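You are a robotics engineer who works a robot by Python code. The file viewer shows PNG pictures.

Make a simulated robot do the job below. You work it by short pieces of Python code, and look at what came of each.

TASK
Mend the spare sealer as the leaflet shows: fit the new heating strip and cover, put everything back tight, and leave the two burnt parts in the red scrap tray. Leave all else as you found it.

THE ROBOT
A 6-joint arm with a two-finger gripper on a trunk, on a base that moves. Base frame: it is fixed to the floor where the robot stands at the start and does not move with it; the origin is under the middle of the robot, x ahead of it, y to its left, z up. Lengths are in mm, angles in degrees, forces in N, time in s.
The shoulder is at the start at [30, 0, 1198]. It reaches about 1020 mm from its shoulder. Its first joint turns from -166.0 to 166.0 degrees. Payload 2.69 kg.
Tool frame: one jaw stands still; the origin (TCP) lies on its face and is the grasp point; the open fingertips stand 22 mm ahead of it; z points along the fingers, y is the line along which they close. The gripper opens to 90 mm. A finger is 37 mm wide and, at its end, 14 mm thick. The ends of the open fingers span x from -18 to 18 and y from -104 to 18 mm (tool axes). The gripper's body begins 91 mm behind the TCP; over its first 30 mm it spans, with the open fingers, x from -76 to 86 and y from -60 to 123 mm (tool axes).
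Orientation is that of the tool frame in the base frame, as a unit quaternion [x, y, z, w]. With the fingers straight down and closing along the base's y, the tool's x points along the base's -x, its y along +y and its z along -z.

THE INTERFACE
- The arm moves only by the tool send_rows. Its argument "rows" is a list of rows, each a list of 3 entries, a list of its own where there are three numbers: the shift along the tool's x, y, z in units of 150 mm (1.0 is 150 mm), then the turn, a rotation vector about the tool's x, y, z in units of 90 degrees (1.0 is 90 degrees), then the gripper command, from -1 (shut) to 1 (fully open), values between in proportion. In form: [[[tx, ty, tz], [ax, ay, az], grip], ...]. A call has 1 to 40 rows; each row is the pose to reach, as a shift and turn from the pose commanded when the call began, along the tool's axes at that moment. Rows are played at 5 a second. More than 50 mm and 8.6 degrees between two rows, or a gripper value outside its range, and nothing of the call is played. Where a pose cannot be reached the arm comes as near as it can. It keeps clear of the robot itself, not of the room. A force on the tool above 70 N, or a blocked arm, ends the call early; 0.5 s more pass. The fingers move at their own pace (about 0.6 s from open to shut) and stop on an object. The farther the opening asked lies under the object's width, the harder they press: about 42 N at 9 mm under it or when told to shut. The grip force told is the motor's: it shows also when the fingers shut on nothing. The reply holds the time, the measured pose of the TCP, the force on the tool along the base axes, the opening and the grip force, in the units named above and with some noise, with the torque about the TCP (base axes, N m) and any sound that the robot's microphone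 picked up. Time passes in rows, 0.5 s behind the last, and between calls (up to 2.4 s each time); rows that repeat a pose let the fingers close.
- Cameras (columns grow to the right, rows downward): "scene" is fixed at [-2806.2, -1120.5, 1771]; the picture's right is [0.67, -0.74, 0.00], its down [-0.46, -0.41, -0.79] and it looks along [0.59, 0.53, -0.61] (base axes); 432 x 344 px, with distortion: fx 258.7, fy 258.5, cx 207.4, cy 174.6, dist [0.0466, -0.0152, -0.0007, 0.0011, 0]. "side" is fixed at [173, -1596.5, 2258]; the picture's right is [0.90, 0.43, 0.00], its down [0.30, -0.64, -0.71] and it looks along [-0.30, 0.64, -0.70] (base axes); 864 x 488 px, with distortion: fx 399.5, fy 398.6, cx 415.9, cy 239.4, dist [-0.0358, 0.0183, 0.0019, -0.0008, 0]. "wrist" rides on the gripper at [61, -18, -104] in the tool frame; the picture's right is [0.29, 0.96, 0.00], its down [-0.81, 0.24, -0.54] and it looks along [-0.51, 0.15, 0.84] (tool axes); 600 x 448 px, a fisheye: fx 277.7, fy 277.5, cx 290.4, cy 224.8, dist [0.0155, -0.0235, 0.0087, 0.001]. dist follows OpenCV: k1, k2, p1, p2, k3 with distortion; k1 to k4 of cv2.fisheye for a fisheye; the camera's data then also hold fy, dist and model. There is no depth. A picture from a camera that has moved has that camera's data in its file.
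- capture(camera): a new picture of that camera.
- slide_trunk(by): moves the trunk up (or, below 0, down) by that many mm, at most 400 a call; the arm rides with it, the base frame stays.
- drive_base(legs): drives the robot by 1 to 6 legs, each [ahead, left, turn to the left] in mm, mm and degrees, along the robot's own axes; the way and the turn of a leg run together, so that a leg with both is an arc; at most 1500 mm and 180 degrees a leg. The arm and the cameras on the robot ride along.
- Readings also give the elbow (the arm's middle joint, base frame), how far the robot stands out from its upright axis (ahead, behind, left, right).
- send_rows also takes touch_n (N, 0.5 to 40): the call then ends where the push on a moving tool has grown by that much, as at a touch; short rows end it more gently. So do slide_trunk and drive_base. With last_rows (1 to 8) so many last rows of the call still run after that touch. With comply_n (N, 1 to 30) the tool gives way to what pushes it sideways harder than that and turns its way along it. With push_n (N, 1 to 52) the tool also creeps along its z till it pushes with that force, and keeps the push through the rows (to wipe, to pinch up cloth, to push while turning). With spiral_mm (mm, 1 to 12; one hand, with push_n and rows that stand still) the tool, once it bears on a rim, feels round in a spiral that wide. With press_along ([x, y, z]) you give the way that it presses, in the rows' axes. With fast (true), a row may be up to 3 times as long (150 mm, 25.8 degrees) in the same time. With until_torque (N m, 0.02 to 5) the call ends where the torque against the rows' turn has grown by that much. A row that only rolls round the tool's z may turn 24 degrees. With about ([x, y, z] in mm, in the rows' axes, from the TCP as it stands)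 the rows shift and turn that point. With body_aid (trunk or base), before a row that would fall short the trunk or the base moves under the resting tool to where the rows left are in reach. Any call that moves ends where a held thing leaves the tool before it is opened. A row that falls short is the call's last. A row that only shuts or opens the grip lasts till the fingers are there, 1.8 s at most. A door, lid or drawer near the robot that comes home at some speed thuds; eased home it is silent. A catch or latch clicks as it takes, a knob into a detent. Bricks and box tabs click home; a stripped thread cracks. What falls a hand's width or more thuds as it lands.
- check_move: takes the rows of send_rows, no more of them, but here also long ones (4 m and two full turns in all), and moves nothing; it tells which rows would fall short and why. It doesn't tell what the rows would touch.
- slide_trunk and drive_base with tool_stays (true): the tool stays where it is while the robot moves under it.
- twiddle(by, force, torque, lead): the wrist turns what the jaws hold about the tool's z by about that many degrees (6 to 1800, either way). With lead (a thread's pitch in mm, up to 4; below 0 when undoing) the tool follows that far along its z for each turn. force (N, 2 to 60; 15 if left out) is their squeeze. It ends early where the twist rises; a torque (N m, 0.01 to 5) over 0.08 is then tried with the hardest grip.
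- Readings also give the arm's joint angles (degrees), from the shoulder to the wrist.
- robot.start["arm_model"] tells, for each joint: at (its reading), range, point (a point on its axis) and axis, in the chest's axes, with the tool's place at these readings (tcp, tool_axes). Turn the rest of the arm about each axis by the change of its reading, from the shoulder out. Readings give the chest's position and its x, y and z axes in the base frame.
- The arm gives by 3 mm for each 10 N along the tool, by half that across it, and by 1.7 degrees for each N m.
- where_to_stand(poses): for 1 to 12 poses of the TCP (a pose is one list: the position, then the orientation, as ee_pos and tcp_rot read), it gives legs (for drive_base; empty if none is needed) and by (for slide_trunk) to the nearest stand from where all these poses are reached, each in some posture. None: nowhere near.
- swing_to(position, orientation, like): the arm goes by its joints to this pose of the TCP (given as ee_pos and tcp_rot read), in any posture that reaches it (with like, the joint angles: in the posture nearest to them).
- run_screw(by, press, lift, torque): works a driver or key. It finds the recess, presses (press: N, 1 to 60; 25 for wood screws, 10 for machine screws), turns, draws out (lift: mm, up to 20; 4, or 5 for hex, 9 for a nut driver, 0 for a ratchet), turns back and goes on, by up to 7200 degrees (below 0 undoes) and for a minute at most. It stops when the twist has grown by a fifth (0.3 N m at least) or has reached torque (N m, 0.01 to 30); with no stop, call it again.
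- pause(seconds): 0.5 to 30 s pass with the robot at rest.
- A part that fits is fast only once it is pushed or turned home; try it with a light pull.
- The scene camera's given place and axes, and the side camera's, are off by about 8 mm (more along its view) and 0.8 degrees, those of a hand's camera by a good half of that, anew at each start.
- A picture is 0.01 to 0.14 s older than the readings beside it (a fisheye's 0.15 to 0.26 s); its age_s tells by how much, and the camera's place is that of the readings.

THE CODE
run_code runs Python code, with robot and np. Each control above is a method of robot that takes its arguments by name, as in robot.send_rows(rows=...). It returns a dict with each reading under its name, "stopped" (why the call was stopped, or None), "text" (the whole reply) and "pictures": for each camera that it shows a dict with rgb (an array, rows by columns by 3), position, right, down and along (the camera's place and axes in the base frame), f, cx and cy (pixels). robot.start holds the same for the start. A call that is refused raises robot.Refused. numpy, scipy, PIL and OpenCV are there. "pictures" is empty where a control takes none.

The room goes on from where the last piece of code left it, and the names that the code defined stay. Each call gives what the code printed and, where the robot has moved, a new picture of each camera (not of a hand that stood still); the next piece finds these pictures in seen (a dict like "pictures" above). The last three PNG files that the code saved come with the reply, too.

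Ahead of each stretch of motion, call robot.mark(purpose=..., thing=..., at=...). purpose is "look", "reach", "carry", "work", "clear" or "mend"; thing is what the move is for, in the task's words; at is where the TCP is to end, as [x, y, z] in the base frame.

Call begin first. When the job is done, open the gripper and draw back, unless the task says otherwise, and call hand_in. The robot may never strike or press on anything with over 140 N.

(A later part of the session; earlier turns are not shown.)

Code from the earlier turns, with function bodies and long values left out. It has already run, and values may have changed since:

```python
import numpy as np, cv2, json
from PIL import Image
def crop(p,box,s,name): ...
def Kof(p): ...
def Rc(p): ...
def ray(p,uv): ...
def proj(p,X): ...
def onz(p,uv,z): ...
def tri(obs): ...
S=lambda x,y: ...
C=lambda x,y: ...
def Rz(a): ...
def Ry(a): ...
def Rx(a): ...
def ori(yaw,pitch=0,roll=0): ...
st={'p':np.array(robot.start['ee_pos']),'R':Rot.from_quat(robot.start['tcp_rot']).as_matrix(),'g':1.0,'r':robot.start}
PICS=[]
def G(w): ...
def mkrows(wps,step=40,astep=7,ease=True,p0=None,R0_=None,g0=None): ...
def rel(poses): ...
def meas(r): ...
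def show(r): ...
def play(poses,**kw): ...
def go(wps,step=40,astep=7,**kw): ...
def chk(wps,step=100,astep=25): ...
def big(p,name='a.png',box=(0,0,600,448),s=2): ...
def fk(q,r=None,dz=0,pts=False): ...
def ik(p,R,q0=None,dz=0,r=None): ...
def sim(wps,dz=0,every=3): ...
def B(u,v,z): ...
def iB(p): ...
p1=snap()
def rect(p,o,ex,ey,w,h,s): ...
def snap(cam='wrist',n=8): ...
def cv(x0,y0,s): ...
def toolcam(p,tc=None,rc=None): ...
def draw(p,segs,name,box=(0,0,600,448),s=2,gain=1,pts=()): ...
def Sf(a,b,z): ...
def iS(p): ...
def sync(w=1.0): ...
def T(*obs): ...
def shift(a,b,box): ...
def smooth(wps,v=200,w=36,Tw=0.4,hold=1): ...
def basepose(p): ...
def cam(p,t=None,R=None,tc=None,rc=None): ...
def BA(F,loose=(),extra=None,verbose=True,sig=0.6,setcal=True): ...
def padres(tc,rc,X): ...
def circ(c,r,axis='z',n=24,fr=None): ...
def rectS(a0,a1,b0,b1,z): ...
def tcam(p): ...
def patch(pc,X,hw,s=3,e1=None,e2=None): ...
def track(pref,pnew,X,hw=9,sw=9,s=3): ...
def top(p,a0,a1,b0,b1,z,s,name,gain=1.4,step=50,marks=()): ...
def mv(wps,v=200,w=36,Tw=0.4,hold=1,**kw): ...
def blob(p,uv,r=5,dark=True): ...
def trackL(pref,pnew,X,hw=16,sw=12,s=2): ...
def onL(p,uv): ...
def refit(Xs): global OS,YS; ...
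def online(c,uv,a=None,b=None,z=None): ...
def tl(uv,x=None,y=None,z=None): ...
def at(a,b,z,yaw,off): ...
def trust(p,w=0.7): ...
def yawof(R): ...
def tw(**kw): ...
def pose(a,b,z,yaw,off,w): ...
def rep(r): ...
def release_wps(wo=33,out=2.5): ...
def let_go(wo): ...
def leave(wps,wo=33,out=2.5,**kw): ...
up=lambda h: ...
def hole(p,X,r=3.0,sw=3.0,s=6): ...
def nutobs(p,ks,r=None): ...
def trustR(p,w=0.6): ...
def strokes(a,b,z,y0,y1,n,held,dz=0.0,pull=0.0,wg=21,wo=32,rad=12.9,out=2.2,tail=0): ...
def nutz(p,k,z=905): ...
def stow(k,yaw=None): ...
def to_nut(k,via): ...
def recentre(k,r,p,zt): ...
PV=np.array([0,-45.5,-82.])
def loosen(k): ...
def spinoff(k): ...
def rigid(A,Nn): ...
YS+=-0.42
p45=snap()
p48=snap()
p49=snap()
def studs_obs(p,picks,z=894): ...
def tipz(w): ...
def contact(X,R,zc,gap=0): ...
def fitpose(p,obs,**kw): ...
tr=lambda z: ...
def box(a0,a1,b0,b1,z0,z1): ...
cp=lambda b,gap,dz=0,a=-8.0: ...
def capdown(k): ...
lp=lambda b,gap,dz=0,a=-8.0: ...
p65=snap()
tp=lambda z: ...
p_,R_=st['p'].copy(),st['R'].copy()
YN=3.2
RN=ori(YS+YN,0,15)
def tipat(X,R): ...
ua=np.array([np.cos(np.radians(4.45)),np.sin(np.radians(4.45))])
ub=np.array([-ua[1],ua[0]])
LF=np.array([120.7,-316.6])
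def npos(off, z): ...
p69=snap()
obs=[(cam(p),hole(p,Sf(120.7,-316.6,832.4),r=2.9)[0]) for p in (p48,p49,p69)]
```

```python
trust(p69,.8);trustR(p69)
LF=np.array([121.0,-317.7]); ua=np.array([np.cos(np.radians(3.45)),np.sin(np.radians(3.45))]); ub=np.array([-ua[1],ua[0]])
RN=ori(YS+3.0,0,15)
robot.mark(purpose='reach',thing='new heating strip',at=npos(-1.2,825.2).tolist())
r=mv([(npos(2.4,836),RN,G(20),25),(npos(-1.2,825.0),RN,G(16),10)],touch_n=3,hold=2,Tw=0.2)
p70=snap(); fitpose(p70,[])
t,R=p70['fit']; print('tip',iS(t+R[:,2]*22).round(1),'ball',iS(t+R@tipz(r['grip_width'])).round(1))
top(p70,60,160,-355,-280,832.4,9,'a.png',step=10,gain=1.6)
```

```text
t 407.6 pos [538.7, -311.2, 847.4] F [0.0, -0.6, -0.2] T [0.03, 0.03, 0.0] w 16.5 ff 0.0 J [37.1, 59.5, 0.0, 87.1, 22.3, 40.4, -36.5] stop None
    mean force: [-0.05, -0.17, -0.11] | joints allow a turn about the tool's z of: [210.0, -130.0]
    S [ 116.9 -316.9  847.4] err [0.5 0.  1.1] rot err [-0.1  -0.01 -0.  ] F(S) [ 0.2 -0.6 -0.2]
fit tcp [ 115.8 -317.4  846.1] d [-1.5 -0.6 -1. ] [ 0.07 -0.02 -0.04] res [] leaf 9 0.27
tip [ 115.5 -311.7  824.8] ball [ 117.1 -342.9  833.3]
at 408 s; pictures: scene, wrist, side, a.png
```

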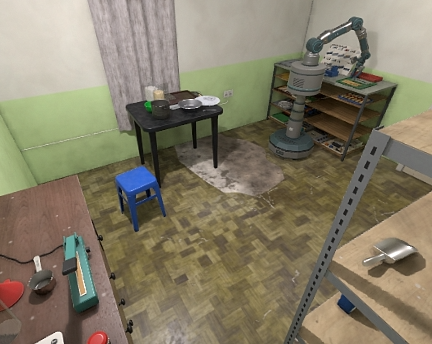

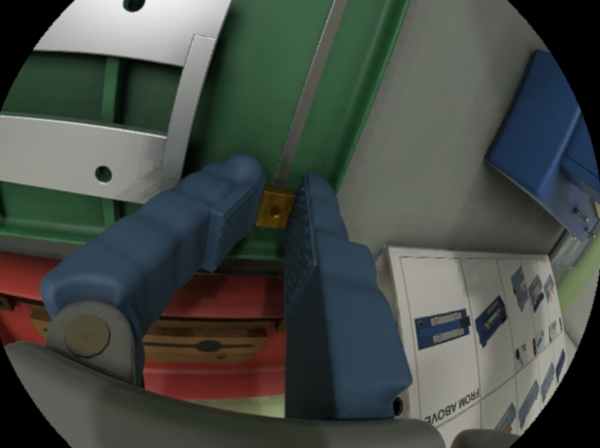

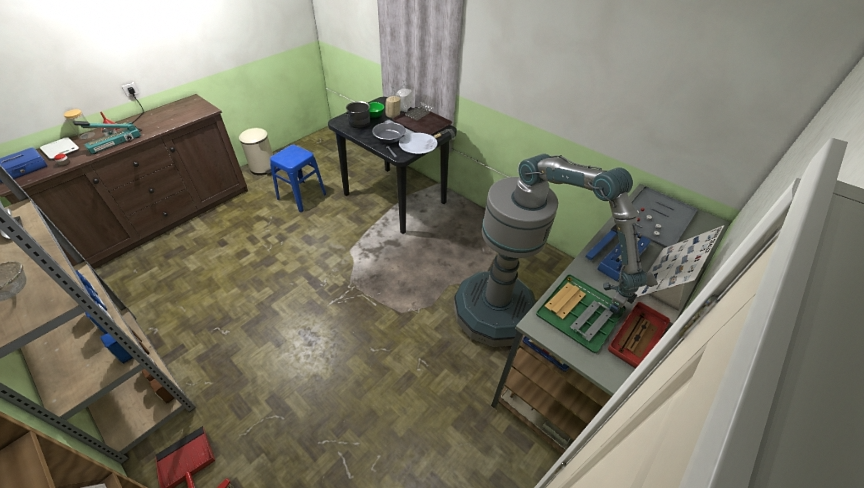

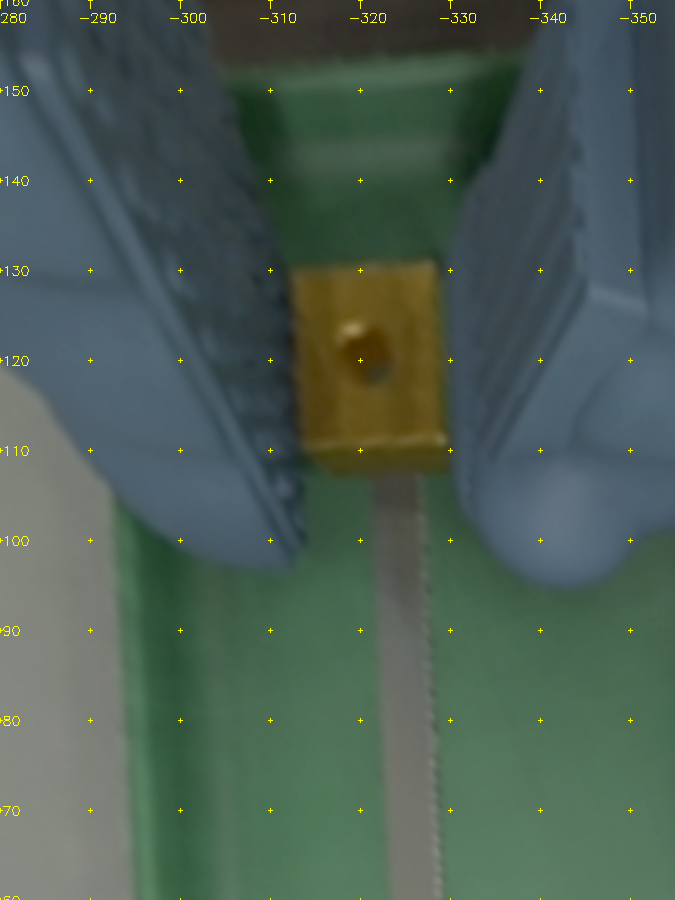

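```python
r=mv([(up(-3),None,None)],v=4,touch_n=2,hold=2,Tw=0.2)
p71=snap(); fitpose(p71,[])
t,R=p71['fit']; print('tip',iS(t+R[:,2]*22).round(1),'ball',iS(t+R@tipz(r['grip_width'])).round(1), 'cmd',iS(st['p']))
```

```text
t 408.8 pos [538.7, -311.1, 843.8] F [0.1, 0.2, 1.2] T [-0.01, -0.04, -0.02] w 16.5 ff 0.0 J [37.1, 59.7, 0.0, 86.9, 22.3, 40.3, -36.5] stop stopped in row 4: the force on the tool changed by as much as was asked; the commanded pose now lies on the row's line, as far along as the tool got
    joints allow a turn about the tool's z of: [210.0, -130.0] | stopped in row 4: the force on the tool changed by as much as was asked; the commanded pose now lies on the row's line, as far along as the tool got
    S [ 116.8 -316.8  843.8] err [0.4 0.1 0.5] rot err [-0.1  -0.01 -0.  ] F(S) [0.  0.2 1.2]
fit tcp [ 116.5 -317.2  844.5] d [-0.4 -1.  -0.2] [ 0.09 -0.04 -0.07] res [] leaf 9 0.29
tip [ 116.2 -311.4  823.3] ball [ 117.8 -342.7  831.8] cmd [ 116.4  -316.87  843.8 ]
at 409 s; pictures: scene, wrist, side
```

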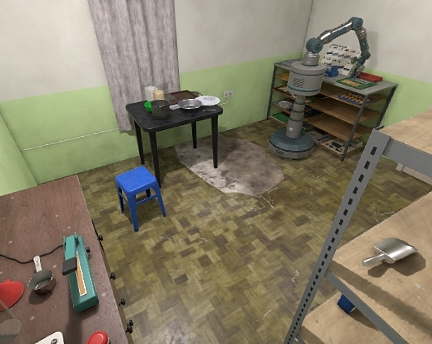

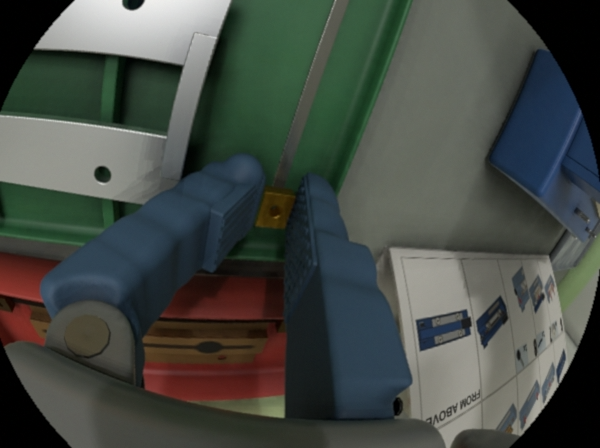

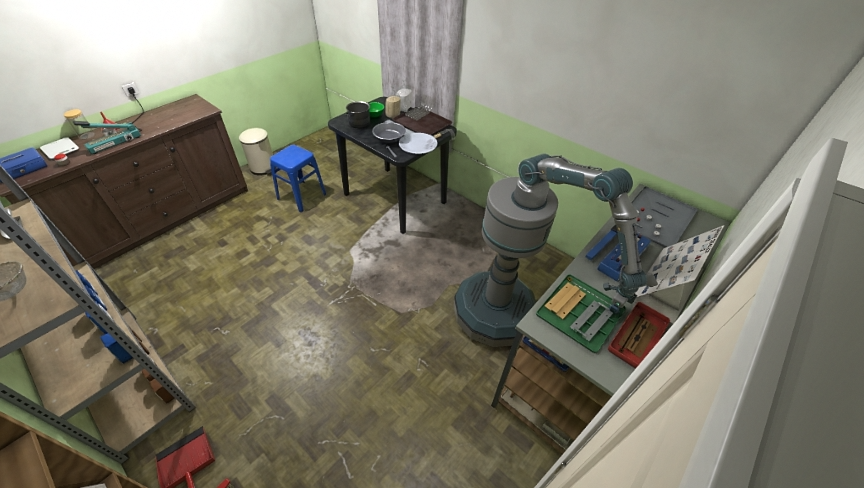

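```python
p_=up(-0.4); R_=st['R']
r=play([(p_,R_,G(11)),(p_,R_,G(6)),(p_,R_,G(6)),(p_,R_,G(6))])
p72=snap(); fitpose(p72,[])
if r['grip_width']>11:
    robot.mark(purpose='carry',thing='new heating strip',at=up(30).tolist())
    r=mv([(up(30),None,None)],v=45,hold=2,Tw=0.3)
    p73=snap(); fitpose(p73,[])
    im=np.hstack([p72['rgb'][0:280,180:420],p73['rgb'][0:280,180:420]]); Image.fromarray(im).resize((1440,840),Image.BICUBIC).save('a.png')
```

```text
t 410.0 pos [538.8, -311.8, 847.0] F [-0.8, 0.6, 3.5] T [-0.01, -0.03, 0.0] w 4.9 ff 0.1 J [37.0, 59.6, 0.0, 87.0, 22.3, 40.2, -36.5] stop None
    mean force: [-0.64, 0.83, 3.5] | joints allow a turn about the tool's z of: [210.0, -130.0]
fit tcp [ 116.1 -317.1  844.8] d [-0.9 -0.1 -1.4] [-0.03 -0.02 -0.01] res [] leaf 8 0.26
at 410 s; pictures: scene, wrist, side
```

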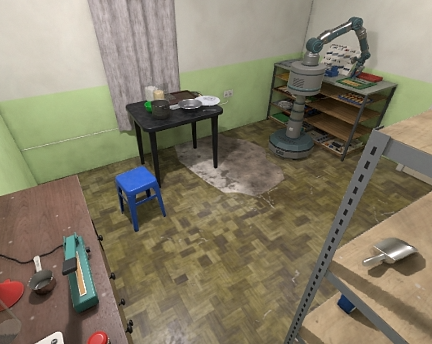

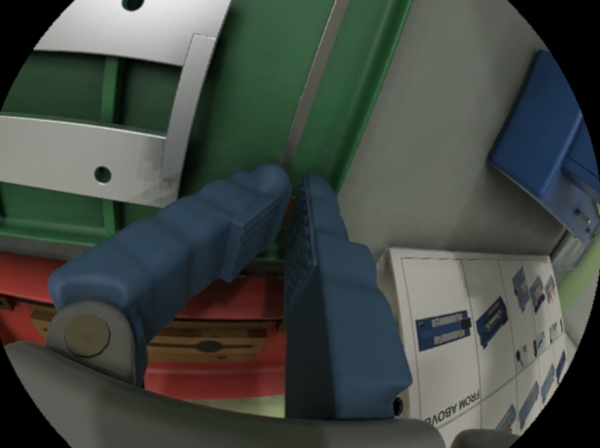

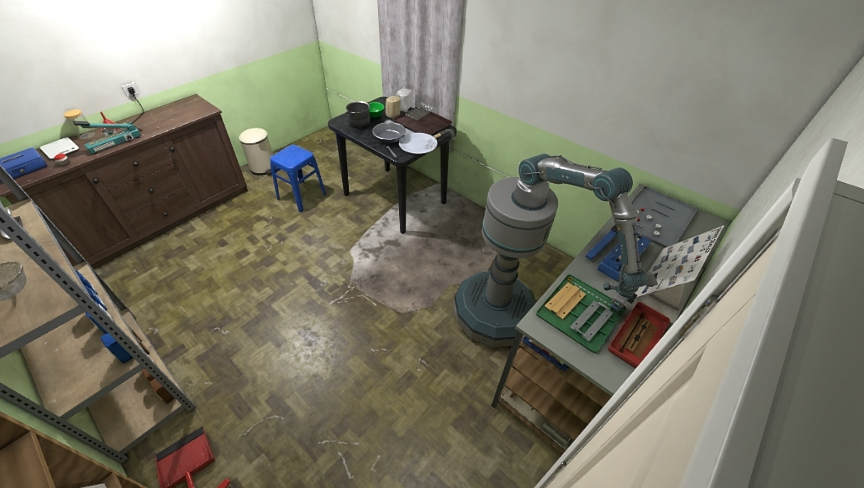

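```python
g=lambda a:(255*(a/255.)**(1/1.6)).astype(np.uint8)
im=np.hstack([g(p71['rgb'][100:260,230:350]),g(p72['rgb'][100:260,230:350])]); Image.fromarray(im).resize((1440,960),Image.BICUBIC).save('a.png')
top(p72,30,160,-355,-280,824.5,7,'b.png',step=10,gain=1.6)
top(p71,30,160,-355,-280,824.5,7,'c.png',step=10,gain=1.6)
```

```text
at 410 s; pictures: a.png, b.png, c.png
```

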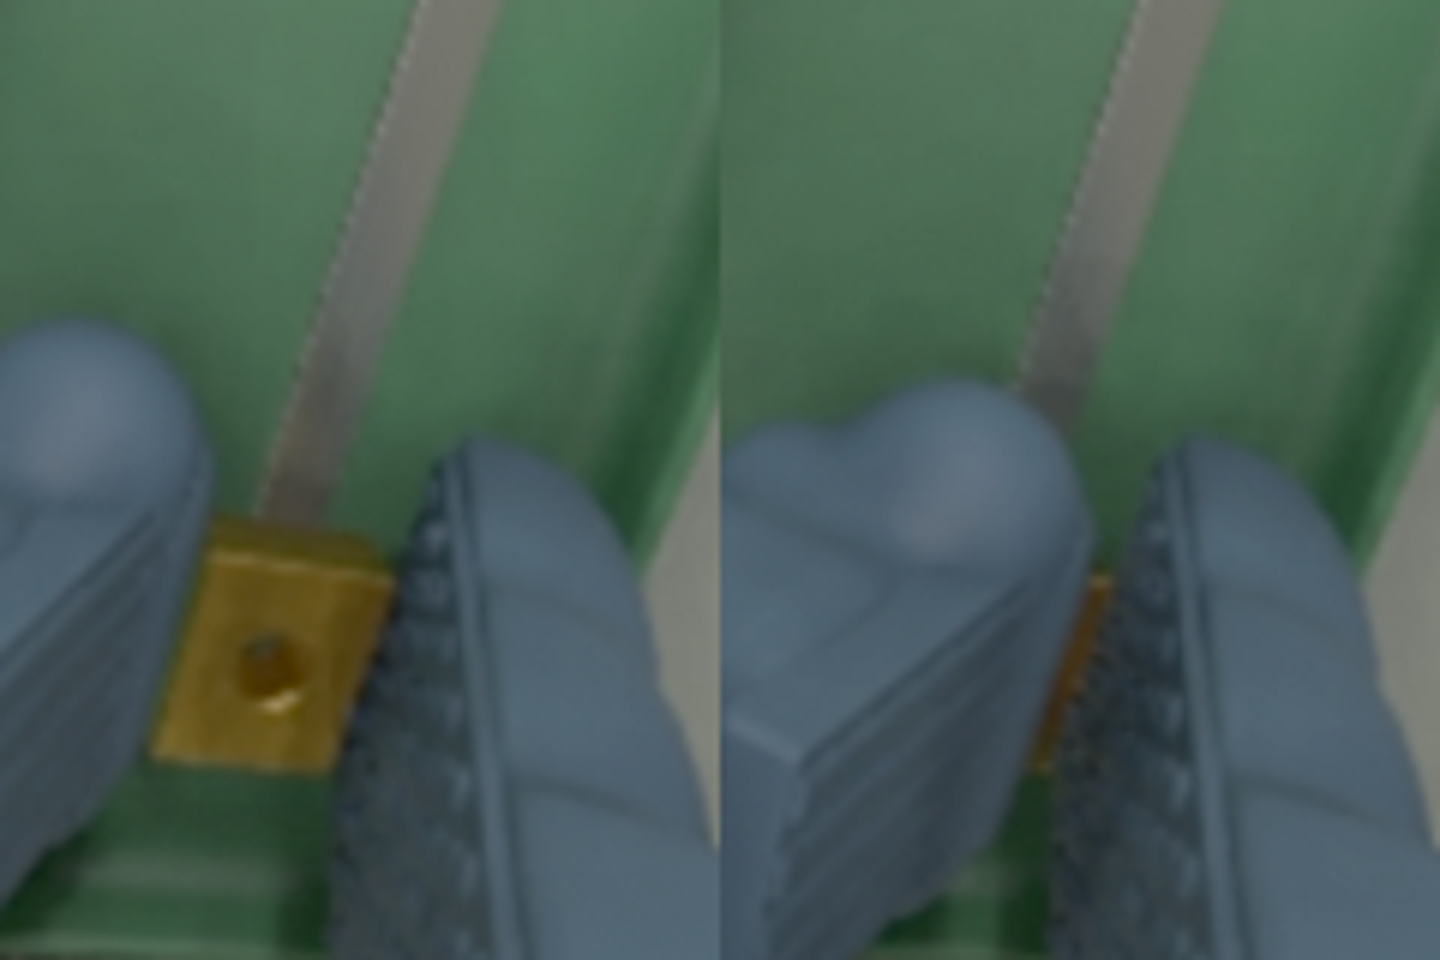

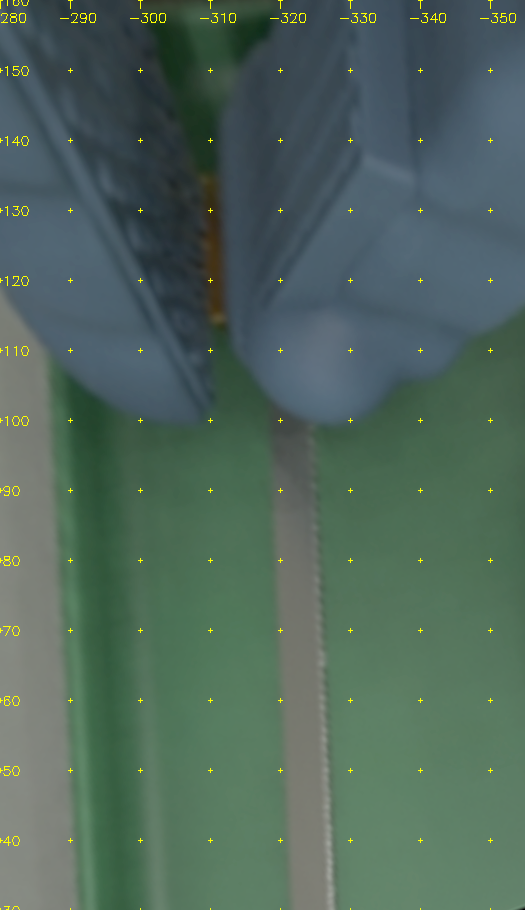

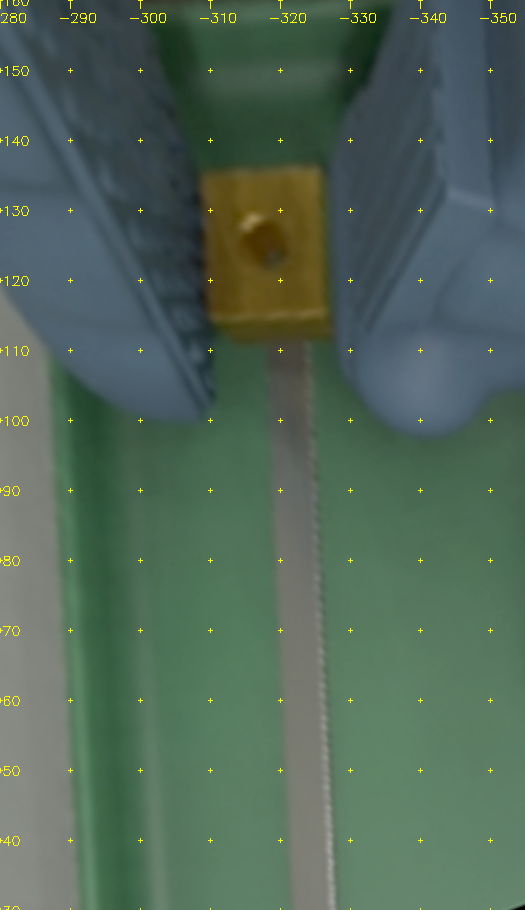

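```python
c=robot.capture(camera='wrist'); print([k for k in c if k!='pictures'])
if 'force' in c:
    rs=[robot.capture(camera='wrist') for i in range(20)]
    print(np.mean([x['force'] for x in rs],0),np.mean([x['wrist_torque'] for x in rs],0),np.std([x['wrist_torque'] for x in rs],0))
print(PV)
tc=tcam(p71)
def onx(uv,x):
    d=ray(tc,uv);o=tc['position'];return (o+d*(x-o[0])/d[0]).round(1)
f=cv(230,100,6)
for nm,uv in [('pad near edge top',f(0,655)),('pad edge end',f(155,515)),('ball right',f(213,470)),('fixed tip',f(462,438))]:
    print(nm,[onx(uv,x) for x in (18.5,16,12)])
for nm,uv in [('pad top',f(80,760)),('pad edge end',f(350,560))]:
    print(nm,[onx(uv,x) for x in (18.5,16,12)])
# lug edges in the tool frame, and their distance from the finger's pivot
def rad(p,X):
    t,R=p['fit']; q=R.T@(X-t); return q.round(1),np.hypot(*(q-PV)[1:]).round(1)
print('new',rad(p72,Sf(121,-328.6,832.4)),'burnt',rad(p65,Sf(8,-115,889)),'frame',rad(p45,Sf(20,91,893.6)))
for i,p in enumerate(PICS[52:60]): print(i+52,iS(p['tcp'][0]).round(1), iS(p['fit'][0]).round(1) if 'fit' in p else None)
```

```text
['stopped', 'text', 'taken']
[  0.  -45.5 -82. ]
pad near edge top [array([ 18.5, -25.7, -34.9]), array([ 16. , -26. , -30.8]), array([ 12. , -26.5, -24.3])]
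pad edge end [array([ 18.5, -19.9, -14.5]), array([ 16. , -19.9,  -9.3]), array([ 12. , -19.8,  -0.9])]
ball right [array([ 18.5, -17. ,  -5.6]), array([ 16. , -16.8,   0.2]), array([ 12. , -16.4,   9.3])]
fixed tip [array([18.5,  1.4, 13.5]), array([16. ,  2.7, 20.3]), array([12. ,  4.6, 31.2])]
pad top [array([ 18.5, -20.5, -42.1]), array([ 16. , -20.5, -38.5]), array([ 12. , -20.5, -32.6])]
pad edge end [array([ 18.5,  -7.5, -13.4]), array([16. , -6.7, -8.1]), array([12. , -5.6,  0.4])]
new (array([ -4.3, -14.5,   9. ]), np.float64(96.1)) burnt (array([  5. , -14.8,   5.9]), np.float64(93.1)) frame (array([ 7.3, -7.1,  4.1]), np.float64(94.3))
52 [ 106.5 -366.4  889.3] [ 105.5 -367.9  888.2]
53 [-49.3   1.7 934.7] [-48.2   0.2 935.4]
54 [-13.5   0.7 899.6] None
55 [-12.7   0.6 899.8] None
56 [-11.    0.6 924.4] None
57 [ 237.9 -384.6  871.7] None
58 [ 235.1 -385.1  918.7] None
59 [-10.7 116.8 926.3] [-10.  116.1 926.8]
at 410 s; pictures: none, as the robot has not moved
```

```python
ps=snap('side'); 
Image.fromarray(ps['rgb']).crop((560,200,740,380)).resize((1080,1080),Image.BICUBIC).save('a.png')
def ribbon(p,A,B,hw=8,n=24,bright=True,wd=6.0):
    """centre line of a band between S points A and B (both with z), in their level-ish plane"""
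    c=cam(p); g=cv2.cvtColor(p['rgb'],cv2.COLOR_RGB2GRAY).astype(np.float32); A=np.array(A,float);B=np.array(B,float)
    u=(B-A)/np.linalg.norm(B-A); v=np.cross([0,0,1],u); v/=np.linalg.norm(v); s=np.arange(-hw,hw+.01,.1); out=[]
    for f in np.linspace(0,1,n):
        pr=0
        for e in (-1,-.5,0,.5,1):
            X=np.array([Sf(*(A+(B-A)*f+u*e+v*t)) for t in s]); uv=proj(c,X).astype(np.float32)
            pr=pr+cv2.remap(g,uv[:,:1],uv[:,1:],cv2.INTER_CUBIC).ravel()/5
        d=np.gradient(cv2.GaussianBlur(pr.reshape(-1,1),(0,0),3).ravel())*(1 if bright else -1)
        k=int(wd*10); best=max(((d[i]-d[j],i,j) for i in range(3,len(s)-k-12) for j in range(i+k-10,i+k+11)))
        out.append((f*np.linalg.norm(B-A),(s[best[1]]+s[best[2]])/2,s[best[2]]-s[best[1]]))
    o=np.array(out); k=np.polyfit(o[:,0],o[:,1],1); res=o[:,1]-np.polyval(k,o[:,0]); m=np.abs(res)<max(0.15,2*res.std()); k=np.polyfit(o[m,0],o[m,1],1)
    A2=A+v*k[1];B2=B+v*np.polyval(k,np.linalg.norm(B-A))
    print('band',A2.round(2),B2.round(2),'dir',round(np.degrees(np.arctan2(*(B2-A2)[1::-1])),2),'width',o[m,2].mean().round(2),'res',res[m].std().round(2))
    return A2,B2
for p in (p69,p71,p72): ribbon(p,(35,-324,825),(92,-322,825))
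print(hole(p71,Sf(121,-320.7,832.4),r=2.9))
```

```text
band [  35.   -323.94  825.  ] [  91.92 -319.64  825.  ] dir 4.32 width 6.0 res 0.05
band [  35.06 -325.65  825.  ] [  92.02 -322.47  825.  ] dir 3.19 width 6.01 res 0.05
band [  35.05 -325.5   825.  ] [  92.02 -322.44  825.  ] dir 3.07 width 6.05 res 0.04
(array([274.28, 210.76]), array([-0.3, -0.9]), 0.553828239440918)
at 410 s; pictures: a.png
```

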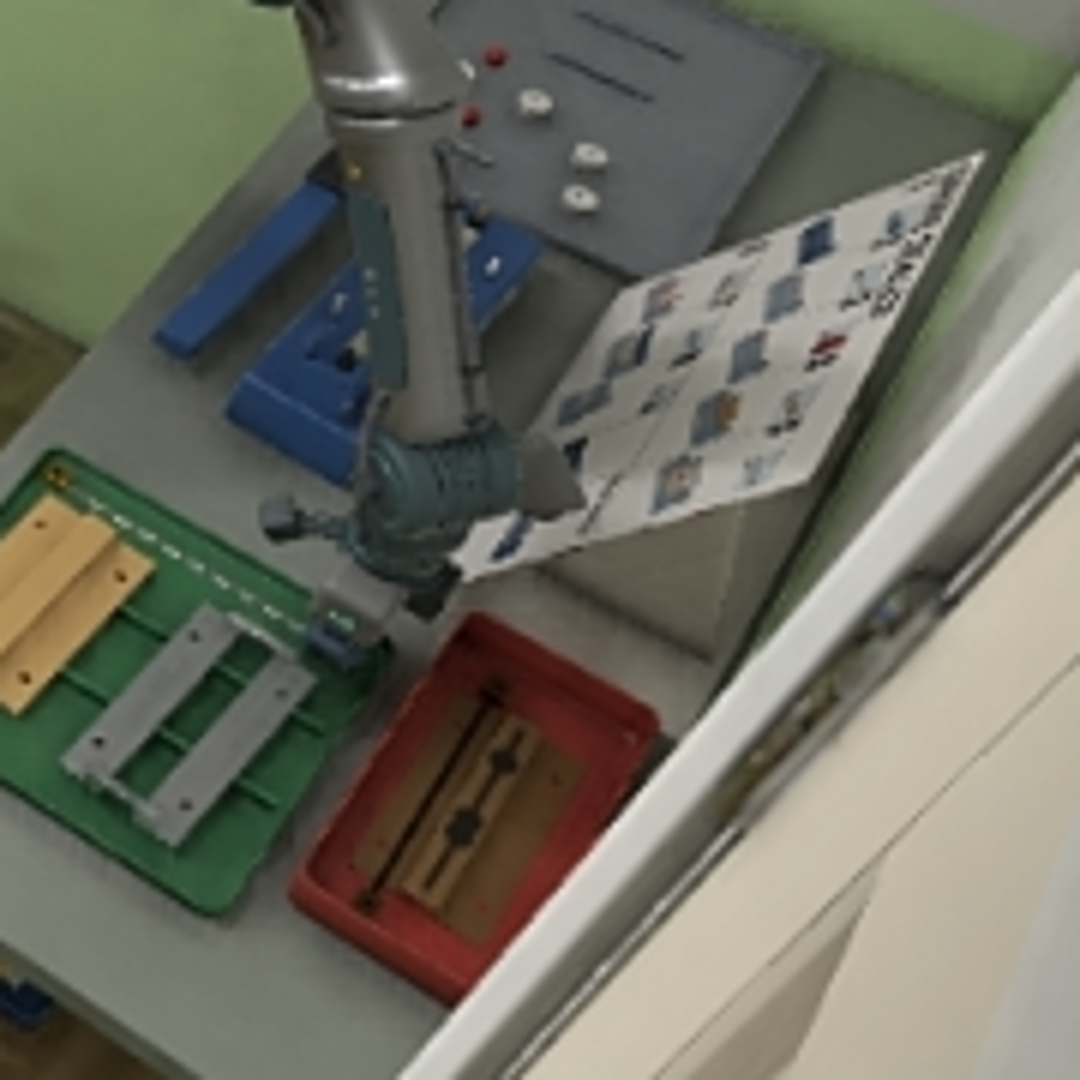

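```python
LF=np.array([120.7,-321.6]); ua=np.array([np.cos(np.radians(3.15)),np.sin(np.radians(3.15))])
RN=ori(YS-90+3.15,0,15)
def npos(off,z):
    q=LF+(10+off)*ua; return tipat(Sf(q[0],q[1],z),RN)
print(ik(npos(3,842),RN))
robot.mark(purpose='mend',thing='new heating strip',at=npos(3.5,842).tolist())
r=mv([(up(24),None,G(8),70),(npos(3.5,853),RN,G(24)),(npos(3.5,842),None,None,50)],v=100,w=40,hold=2)
p73=snap(); fitpose(p73,[])
print(hole(p73,Sf(*LF,832.4),r=2.9)); t,R=p73['fit']; print('tip',iS(t+R[:,2]*22).round(1))
top(p73,40,170,-370,-280,832.4,7,'a.png',step=10,gain=1.6)
```

```text
(array([ 33.3,  52.8,   0. , 101.2,  19. ,  12.1,  57. ]), 0.0)
t 413.9 pos [547.1, -319.6, 865.9] F [0.7, 0.9, 0.0] T [-0.02, -0.01, 0.03] w 23.6 ff 0.1 J [33.2, 52.1, 0.0, 101.7, 19.0, 12.2, 57.1] stop None
    mean force: [0.32, -0.15, 0.15] | joints allow a turn about the tool's z of: [110.0, -230.0]
    S [ 127.8 -321.6  865.9] err [-0.7 -0.4  2.6] rot err [ 0.21 -0.02  0.05] F(S) [0.3 1.1 0. ]
(array([262.81, 185.78]), array([ 0.9, -1.2]), 0.7432423233985901)
tip [ 134.6 -320.3  844.2]
at 414 s; pictures: scene, wrist, side, a.png
```

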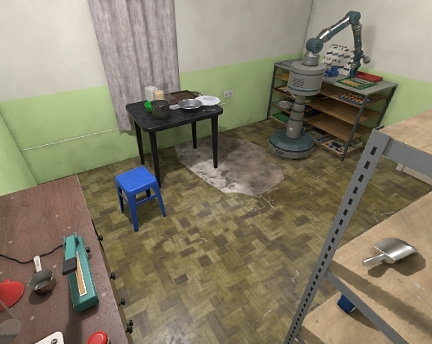

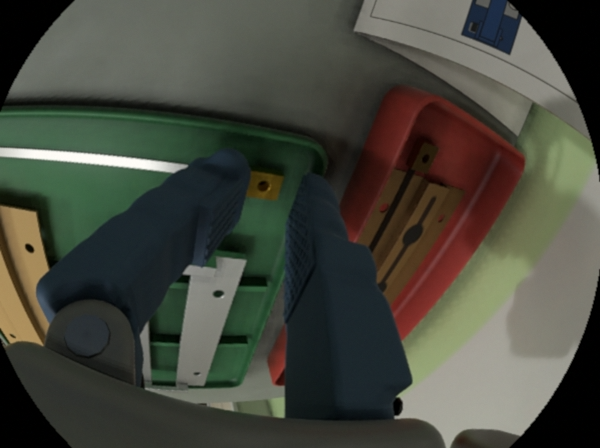

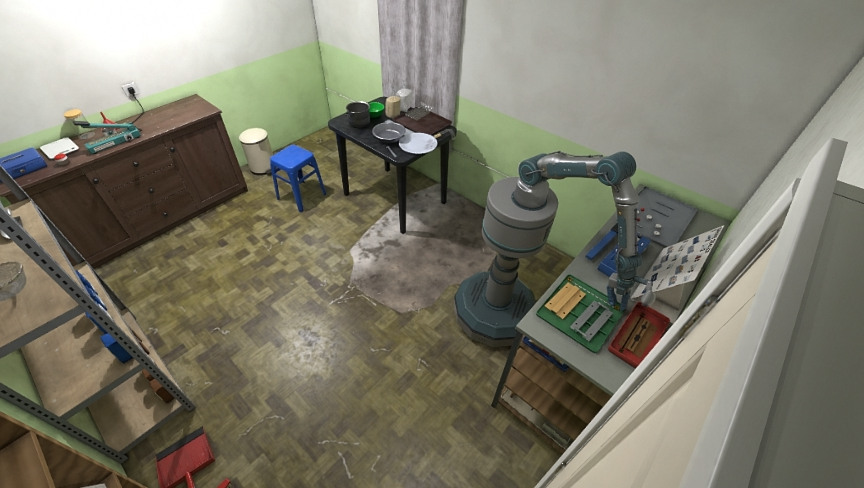

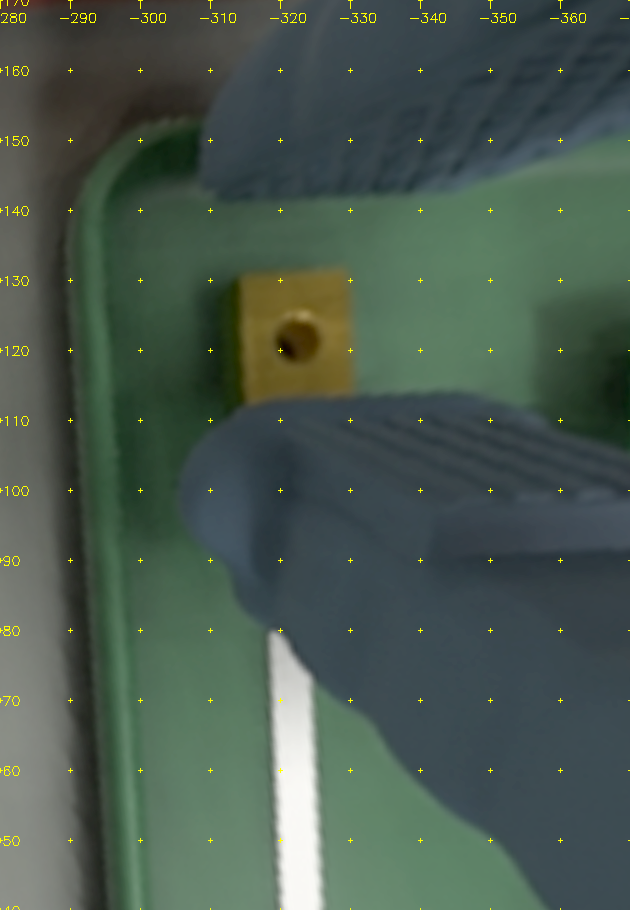

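```python
trust(p73,1.0);trustR(p73,.7)
LF=np.array([121.6,-322.6])
robot.mark(purpose='mend',thing='new heating strip',at=npos(2.8,823.5).tolist())
r=mv([(npos(3.2,829),RN,G(21),25)],hold=0,Tw=0.2)
r=mv([(npos(2.8,821),RN,G(21))],v=6,touch_n=2,hold=2,Tw=0.2)
p74=snap(); fitpose(p74,[(Sf(*LF,832.4),hole(p74,Sf(*LF,832.4),r=2.9)[0])])
t,R=p74['fit']; print('tip',iS(t+R[:,2]*22).round(1),'cmd',iS(st['p']), rad(p74,Sf(*(LF-10*ua),832.4)))
top(p74,40,170,-370,-280,832.4,7,'a.png',step=10,gain=1.6)
```

```text
t 415.2 pos [548.8, -320.0, 850.5] F [-0.1, 0.0, -0.1] T [-0.01, 0.01, 0.0] w 20.8 ff 0.1 J [33.3, 53.9, 0.0, 101.1, 21.3, 10.6, 54.7] stop None
    joints allow a turn about the tool's z of: [120.0, -230.0]
    S [ 129.5 -321.3  850.5] err [0.4 0.9 0.2] rot err [-0.04 -0.4   0.02] F(S) [-0.1 -0.  -0.1]
t 416.6 pos [548.4, -320.4, 847.4] F [-0.7, -0.4, 2.4] T [-0.02, 0.01, -0.02] w 20.8 ff 0.2 J [33.2, 54.2, 0.0, 101.0, 21.3, 10.6, 54.7] stop stopped in row 4: the force on the tool changed by as much as was asked; the commanded pose now lies on the row's line, as far along as the tool got
    joints allow a turn about the tool's z of: [120.0, -230.0] | stopped in row 4: the force on the tool changed by as much as was asked; the commanded pose now lies on the row's line, as far along as the tool got
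    S [ 129.3 -321.9  847.4] err [0.6 0.4 5.1] rot err [ 0.09 -0.21  0.03] F(S) [-0.5 -0.6  2.4]
fit tcp [ 128.9 -322.1  847.6] d [-0.7  0.  -0.3] [ 0.  0. -0.] res [0.08] leaf 0 
tip [ 134.7 -321.8  826.3] cmd [ 128.95 -322.2   847.42] (array([ -0. , -20.7,  10.1]), np.float64(95.4))
at 417 s; pictures: scene, wrist, side, a.png
```

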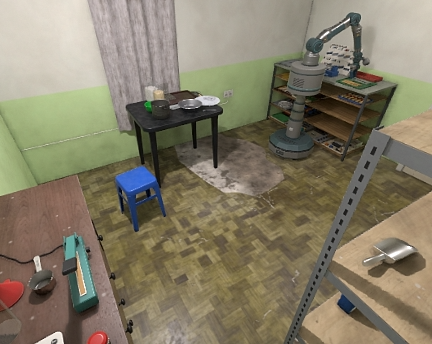

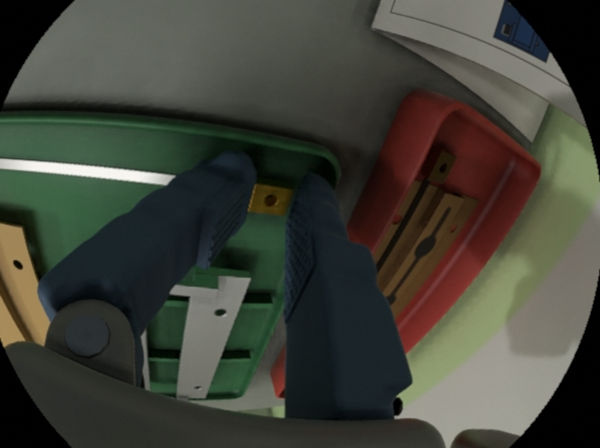

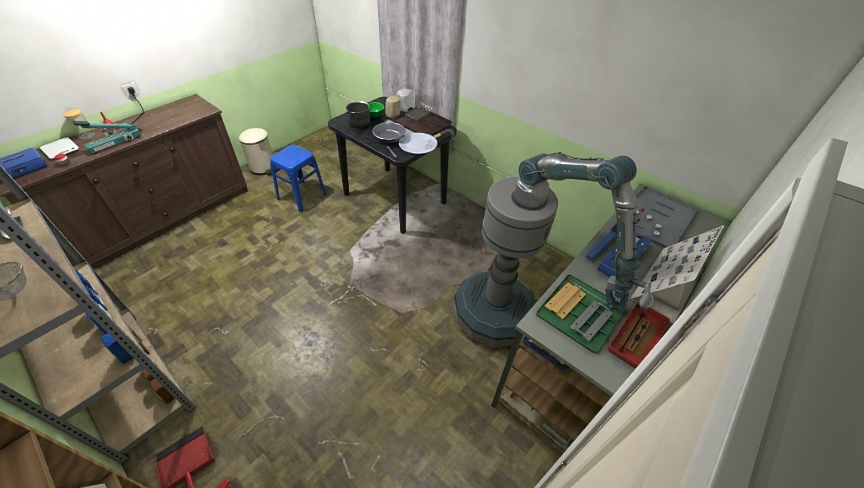

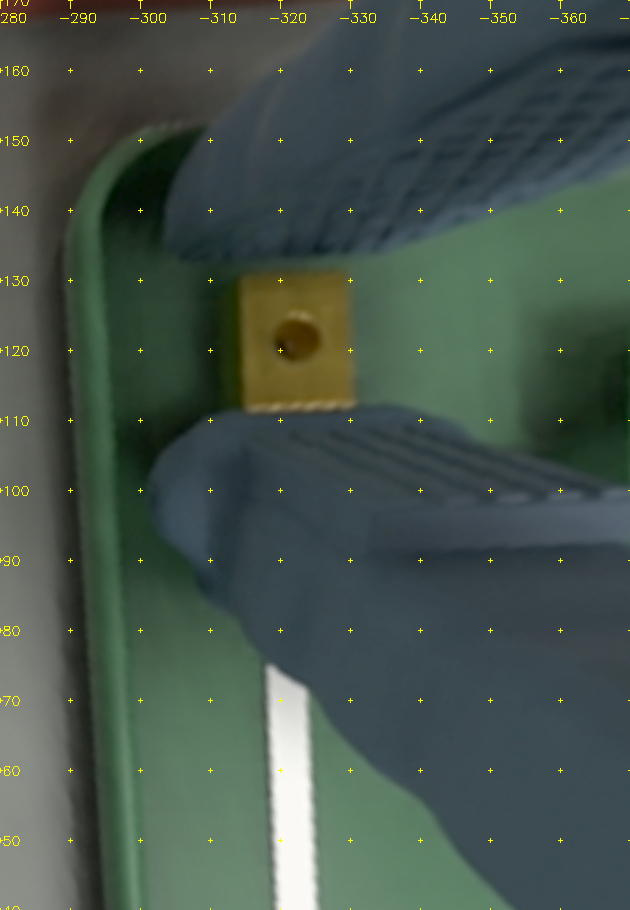

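```python
rs=[robot.pause(seconds=0.5) for i in range(8)]
print(rs[-1]['text'])
Fm=np.mean([x['force'] for x in rs],0)@Rz(YS); Tm=np.mean([x['wrist_torque'] for x in rs],0)@Rz(YS); print(Fm.round(2),Tm.round(3),np.std([x['wrist_torque'] for x in rs],0).round(3))
print(iS(np.mean([x['ee_pos'] for x in rs],0)).round(1))
g=lambda a:(255*(a/255.)**(1/1.8)).astype(np.uint8)
im=np.hstack([g(p73['rgb'][130:250,200:350]),g(p74['rgb'][130:250,200:350])]); Image.fromarray(im).resize((1500,600),Image.BICUBIC).save('a.png')
```

```text
clock: 420.7
ee_pos: [548.4, -320.3, 847.4]
tcp_rot: [0.804, 0.58, 0.078, 0.107]
force: [-0.7, -0.5, 1.8]
mean force: [-0.15, -0.19, 1.21]
wrist_torque: [-0.01, 0.05, 0.0]
grip_width: 20.8
finger_force: 0.1
joint angles: [33.2, 54.2, 0.0, 101.0, 21.3, 10.6, 54.6]
elbow: [327.2, -195.0, 1401.8]
trunk travel left (down, up): [-267.0, 273.0]
robot x, y, heading: [1.1, 1.8, 0.2]
stands out: [636.0, 270.0, 270.0, 432.0]
chest position: [3.3, -2.4, 1198.5]
chest axes: [[1.0, 0.0, -0.003], [0.0, 1.0, 0.0018], [0.003, -0.0018, 1.0]]
[-0.05 -0.22  1.48] [-0.01  0.04  0.01] [0.02 0.02 0.02]
[ 129.2 -321.8  847.4]
at 421 s; pictures: scene, wrist, side, a.png
```

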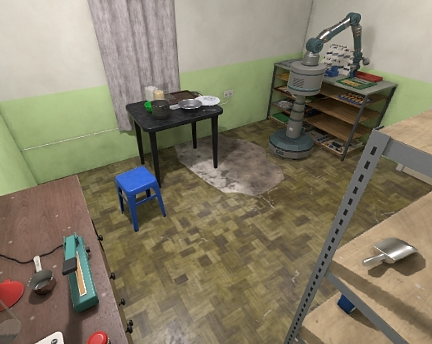

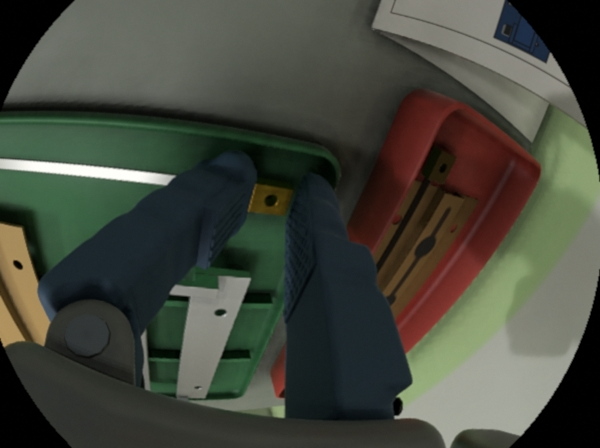

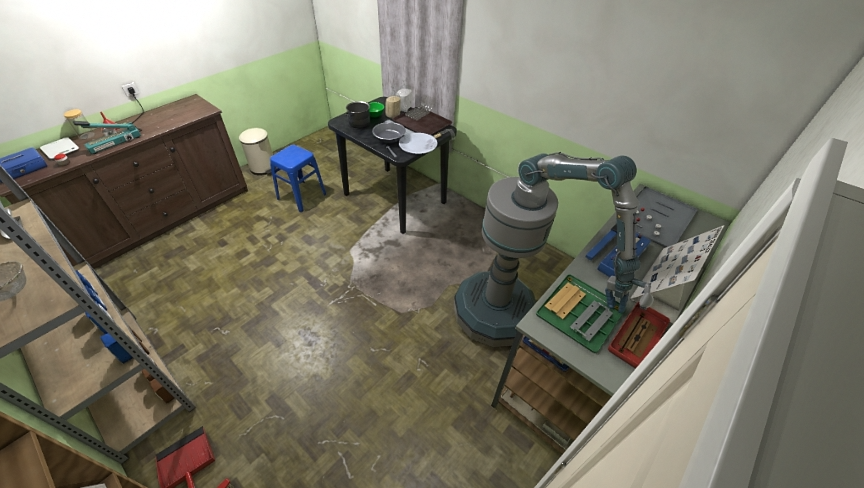

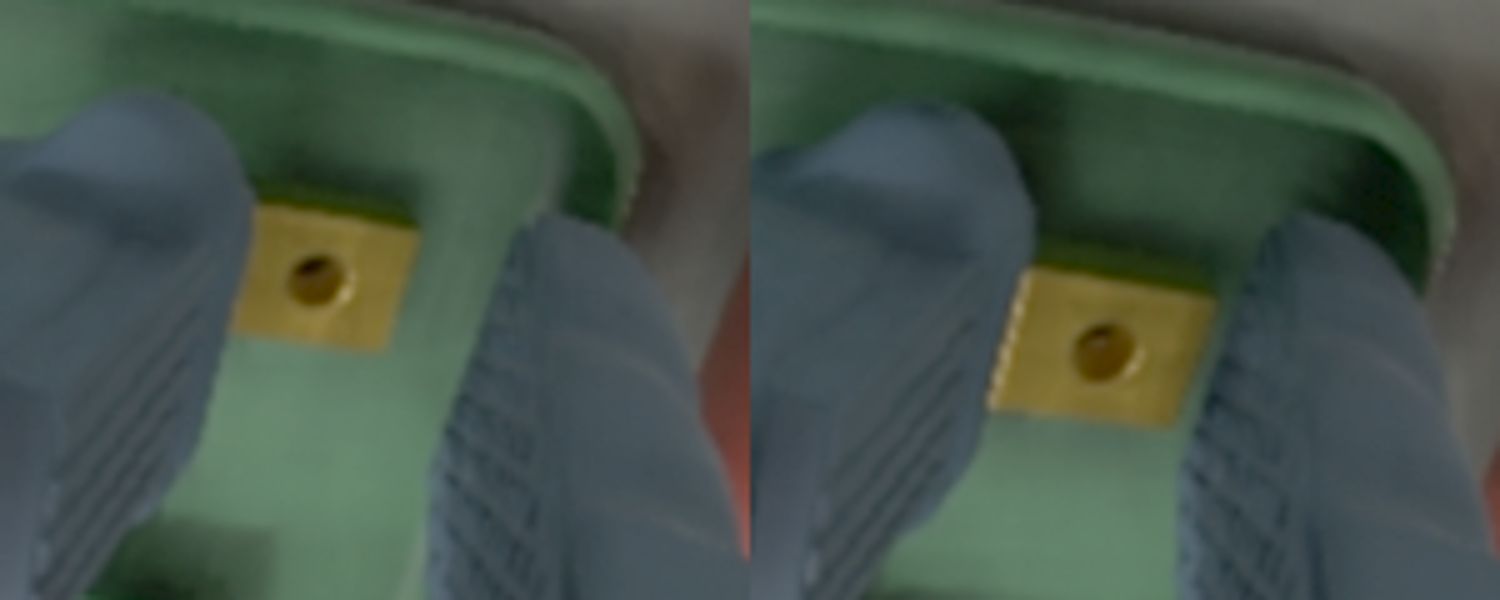

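```python
RN=ori(YS-90+3.15,0,12.5)
zt=lambda ztcp: ztcp-22*np.cos(np.radians(12.5))
robot.mark(purpose='mend',thing='new heating strip',at=npos(1.9,zt(844.3)).tolist())
r=play([(npos(2.4,zt(846.8)),RN,G(21)),(npos(1.9,zt(845.8)),RN,G(21)),(npos(1.9,zt(845.3)),RN,G(17.5)),(npos(1.9,zt(844.6)),RN,G(17.5)),(npos(1.9,zt(844.3)),RN,G(17.5)),(npos(1.9,zt(844.3)),RN,G(13.5)),(npos(1.9,zt(844.3)),RN,G(13.5)),(npos(1.9,zt(844.3)),RN,G(13.5))])
p75=snap(); fitpose(p75,[(Sf(*LF,832.4),hole(p75,Sf(*LF,832.4),r=2.9)[0])])
im=np.hstack([g(p74['rgb'][130:250,200:350]),g(p75['rgb'][130:250,200:350])]); Image.fromarray(im).resize((1500,600),Image.BICUBIC).save('a.png')
```

```text
t 423.4 pos [547.0, -320.7, 848.5] F [-0.4, 0.7, 11.7] T [0.07, 0.22, 0.02] w 12.1 ff 0.1 J [32.9, 54.6, 0.0, 98.8, 11.5, 14.8, 64.7] stop None
    mean force: [-1.83, 0.66, 10.87] | joints allow a turn about the tool's z of: [110.0, -240.0]
fit tcp [ 127.6 -322.7  848.6] d [-0.7 -0.3 -0.1] [-0.  0.  0.] res [0.08] leaf 0
at 423 s; pictures: scene, wrist, side, a.png
```

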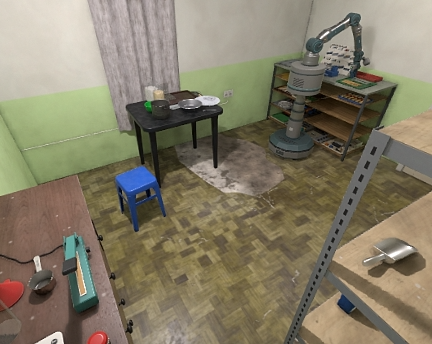

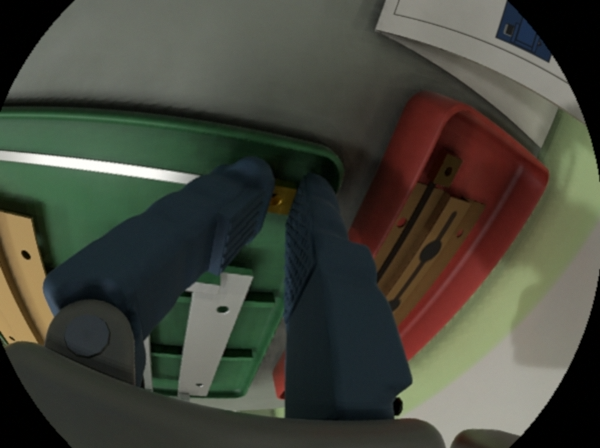

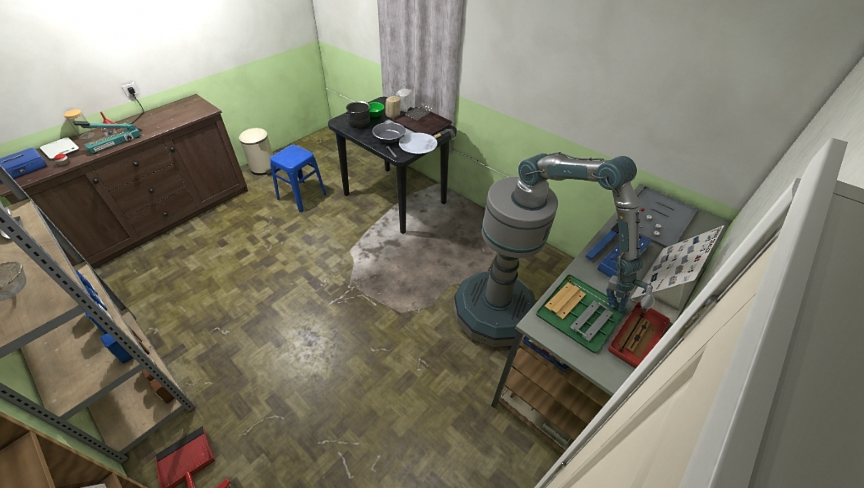

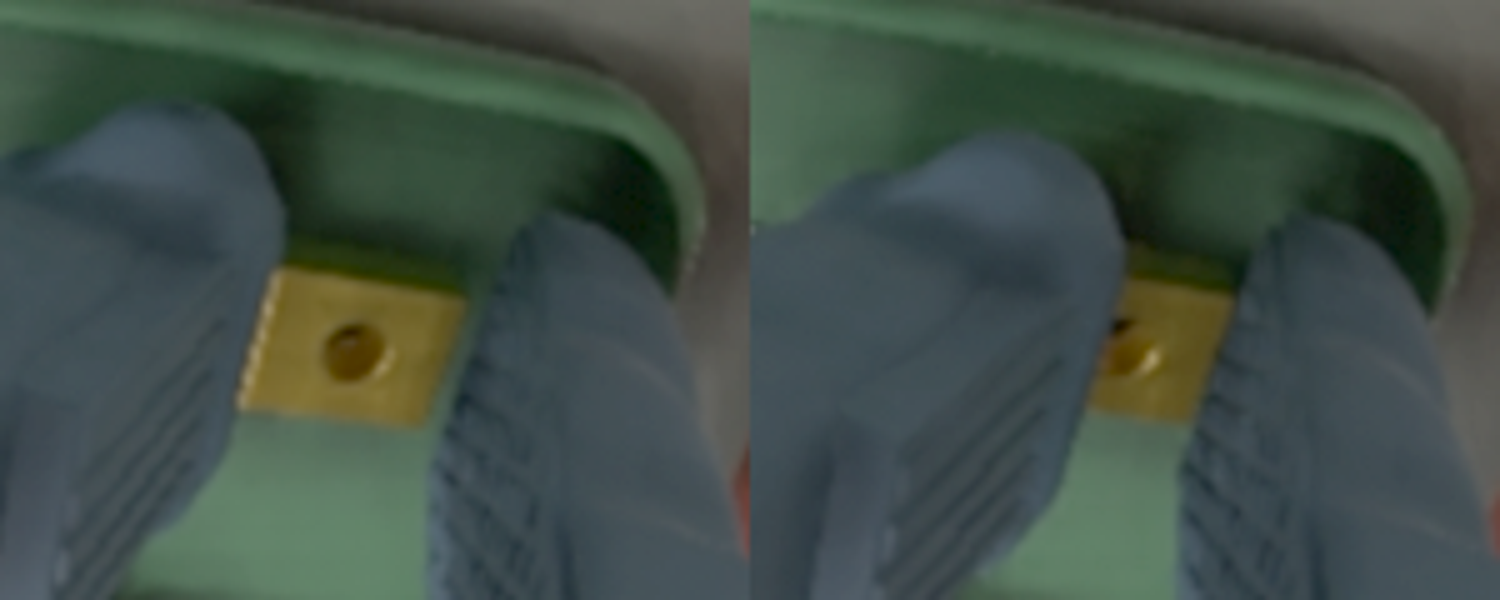

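```python
RN=ori(YS-90+3.15,0,17); zt=lambda ztcp: ztcp-22*np.cos(np.radians(17))
robot.mark(purpose='mend',thing='new heating strip',at=npos(1.8,zt(846)).tolist())
R1=ori(YS-90+3.15,0,15)
r=play([(up(4.5),st['R'],G(13.5)),(tipat(npos(1.8,zt(851))+RN[:,2]*22,R1),R1,G(21)),(npos(1.8,zt(851.5)),RN,G(21)),(npos(1.8,zt(851.5)),RN,G(21))])
r=mv([(npos(1.8,zt(843)),RN,G(21))],v=6,touch_n=7,hold=2,Tw=0.2)
p76=snap(); fitpose(p76,[(Sf(*LF,832.4),hole(p76,Sf(*LF,832.4),r=2.9)[0])])
t,R=p76['fit']; print('tip',iS(t+R[:,2]*22).round(1),'cmd',iS(st['p']), rad(p76,Sf(*(LF-10*ua),832.4)),rad(p76,Sf(*(LF+10*ua),832.4)))
im=np.hstack([g(p74['rgb'][130:250,200:350]),g(p76['rgb'][130:250,200:350])]); Image.fromarray(im).resize((1500,600),Image.BICUBIC).save('a.png')
```

```text
t 424.4 pos [546.6, -320.9, 855.0] F [1.2, 0.1, 6.0] T [0.04, 0.11, -0.01] w 20.1 ff 0.0 J [33.5, 53.1, 0.0, 102.8, 30.6, 8.7, 45.3] stop None
    joints allow a turn about the tool's z of: [130.0, -220.0]
t 425.8 pos [546.2, -321.1, 854.9] F [0.8, -0.4, 3.2] T [0.03, 0.11, 0.0] w 20.8 ff 0.1 J [33.5, 53.1, 0.0, 102.8, 30.2, 8.8, 45.6] stop stopped in row 5: the force on the tool changed by as much as was asked; the commanded pose now lies on the row's line, as far along as the tool got
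    joints allow a turn about the tool's z of: [130.0, -220.0] | stopped in row 5: the force on the tool changed by as much as was asked; the commanded pose now lies on the row's line, as far along as the tool got
    S [ 127.5 -323.3  854.9] err [ 0.5 -1.  11.9] rot err [0.   0.11 0.07] F(S) [ 0.9 -0.1  3.2]
fit tcp [ 124.9 -323.4  853.9] d [-3.1 -0.9 -0.5] [0.   0.01 0.  ] res [0.2] leaf 0 
tip [ 131.3 -323.   832.9] cmd [ 126.96 -322.31  851.5 ] (array([  1. , -19. ,  16.7]), np.float64(102.2)) (array([ 1. ,  0.2, 22.5]), np.float64(114.1))
at 426 s; pictures: scene, wrist, side, a.png
```

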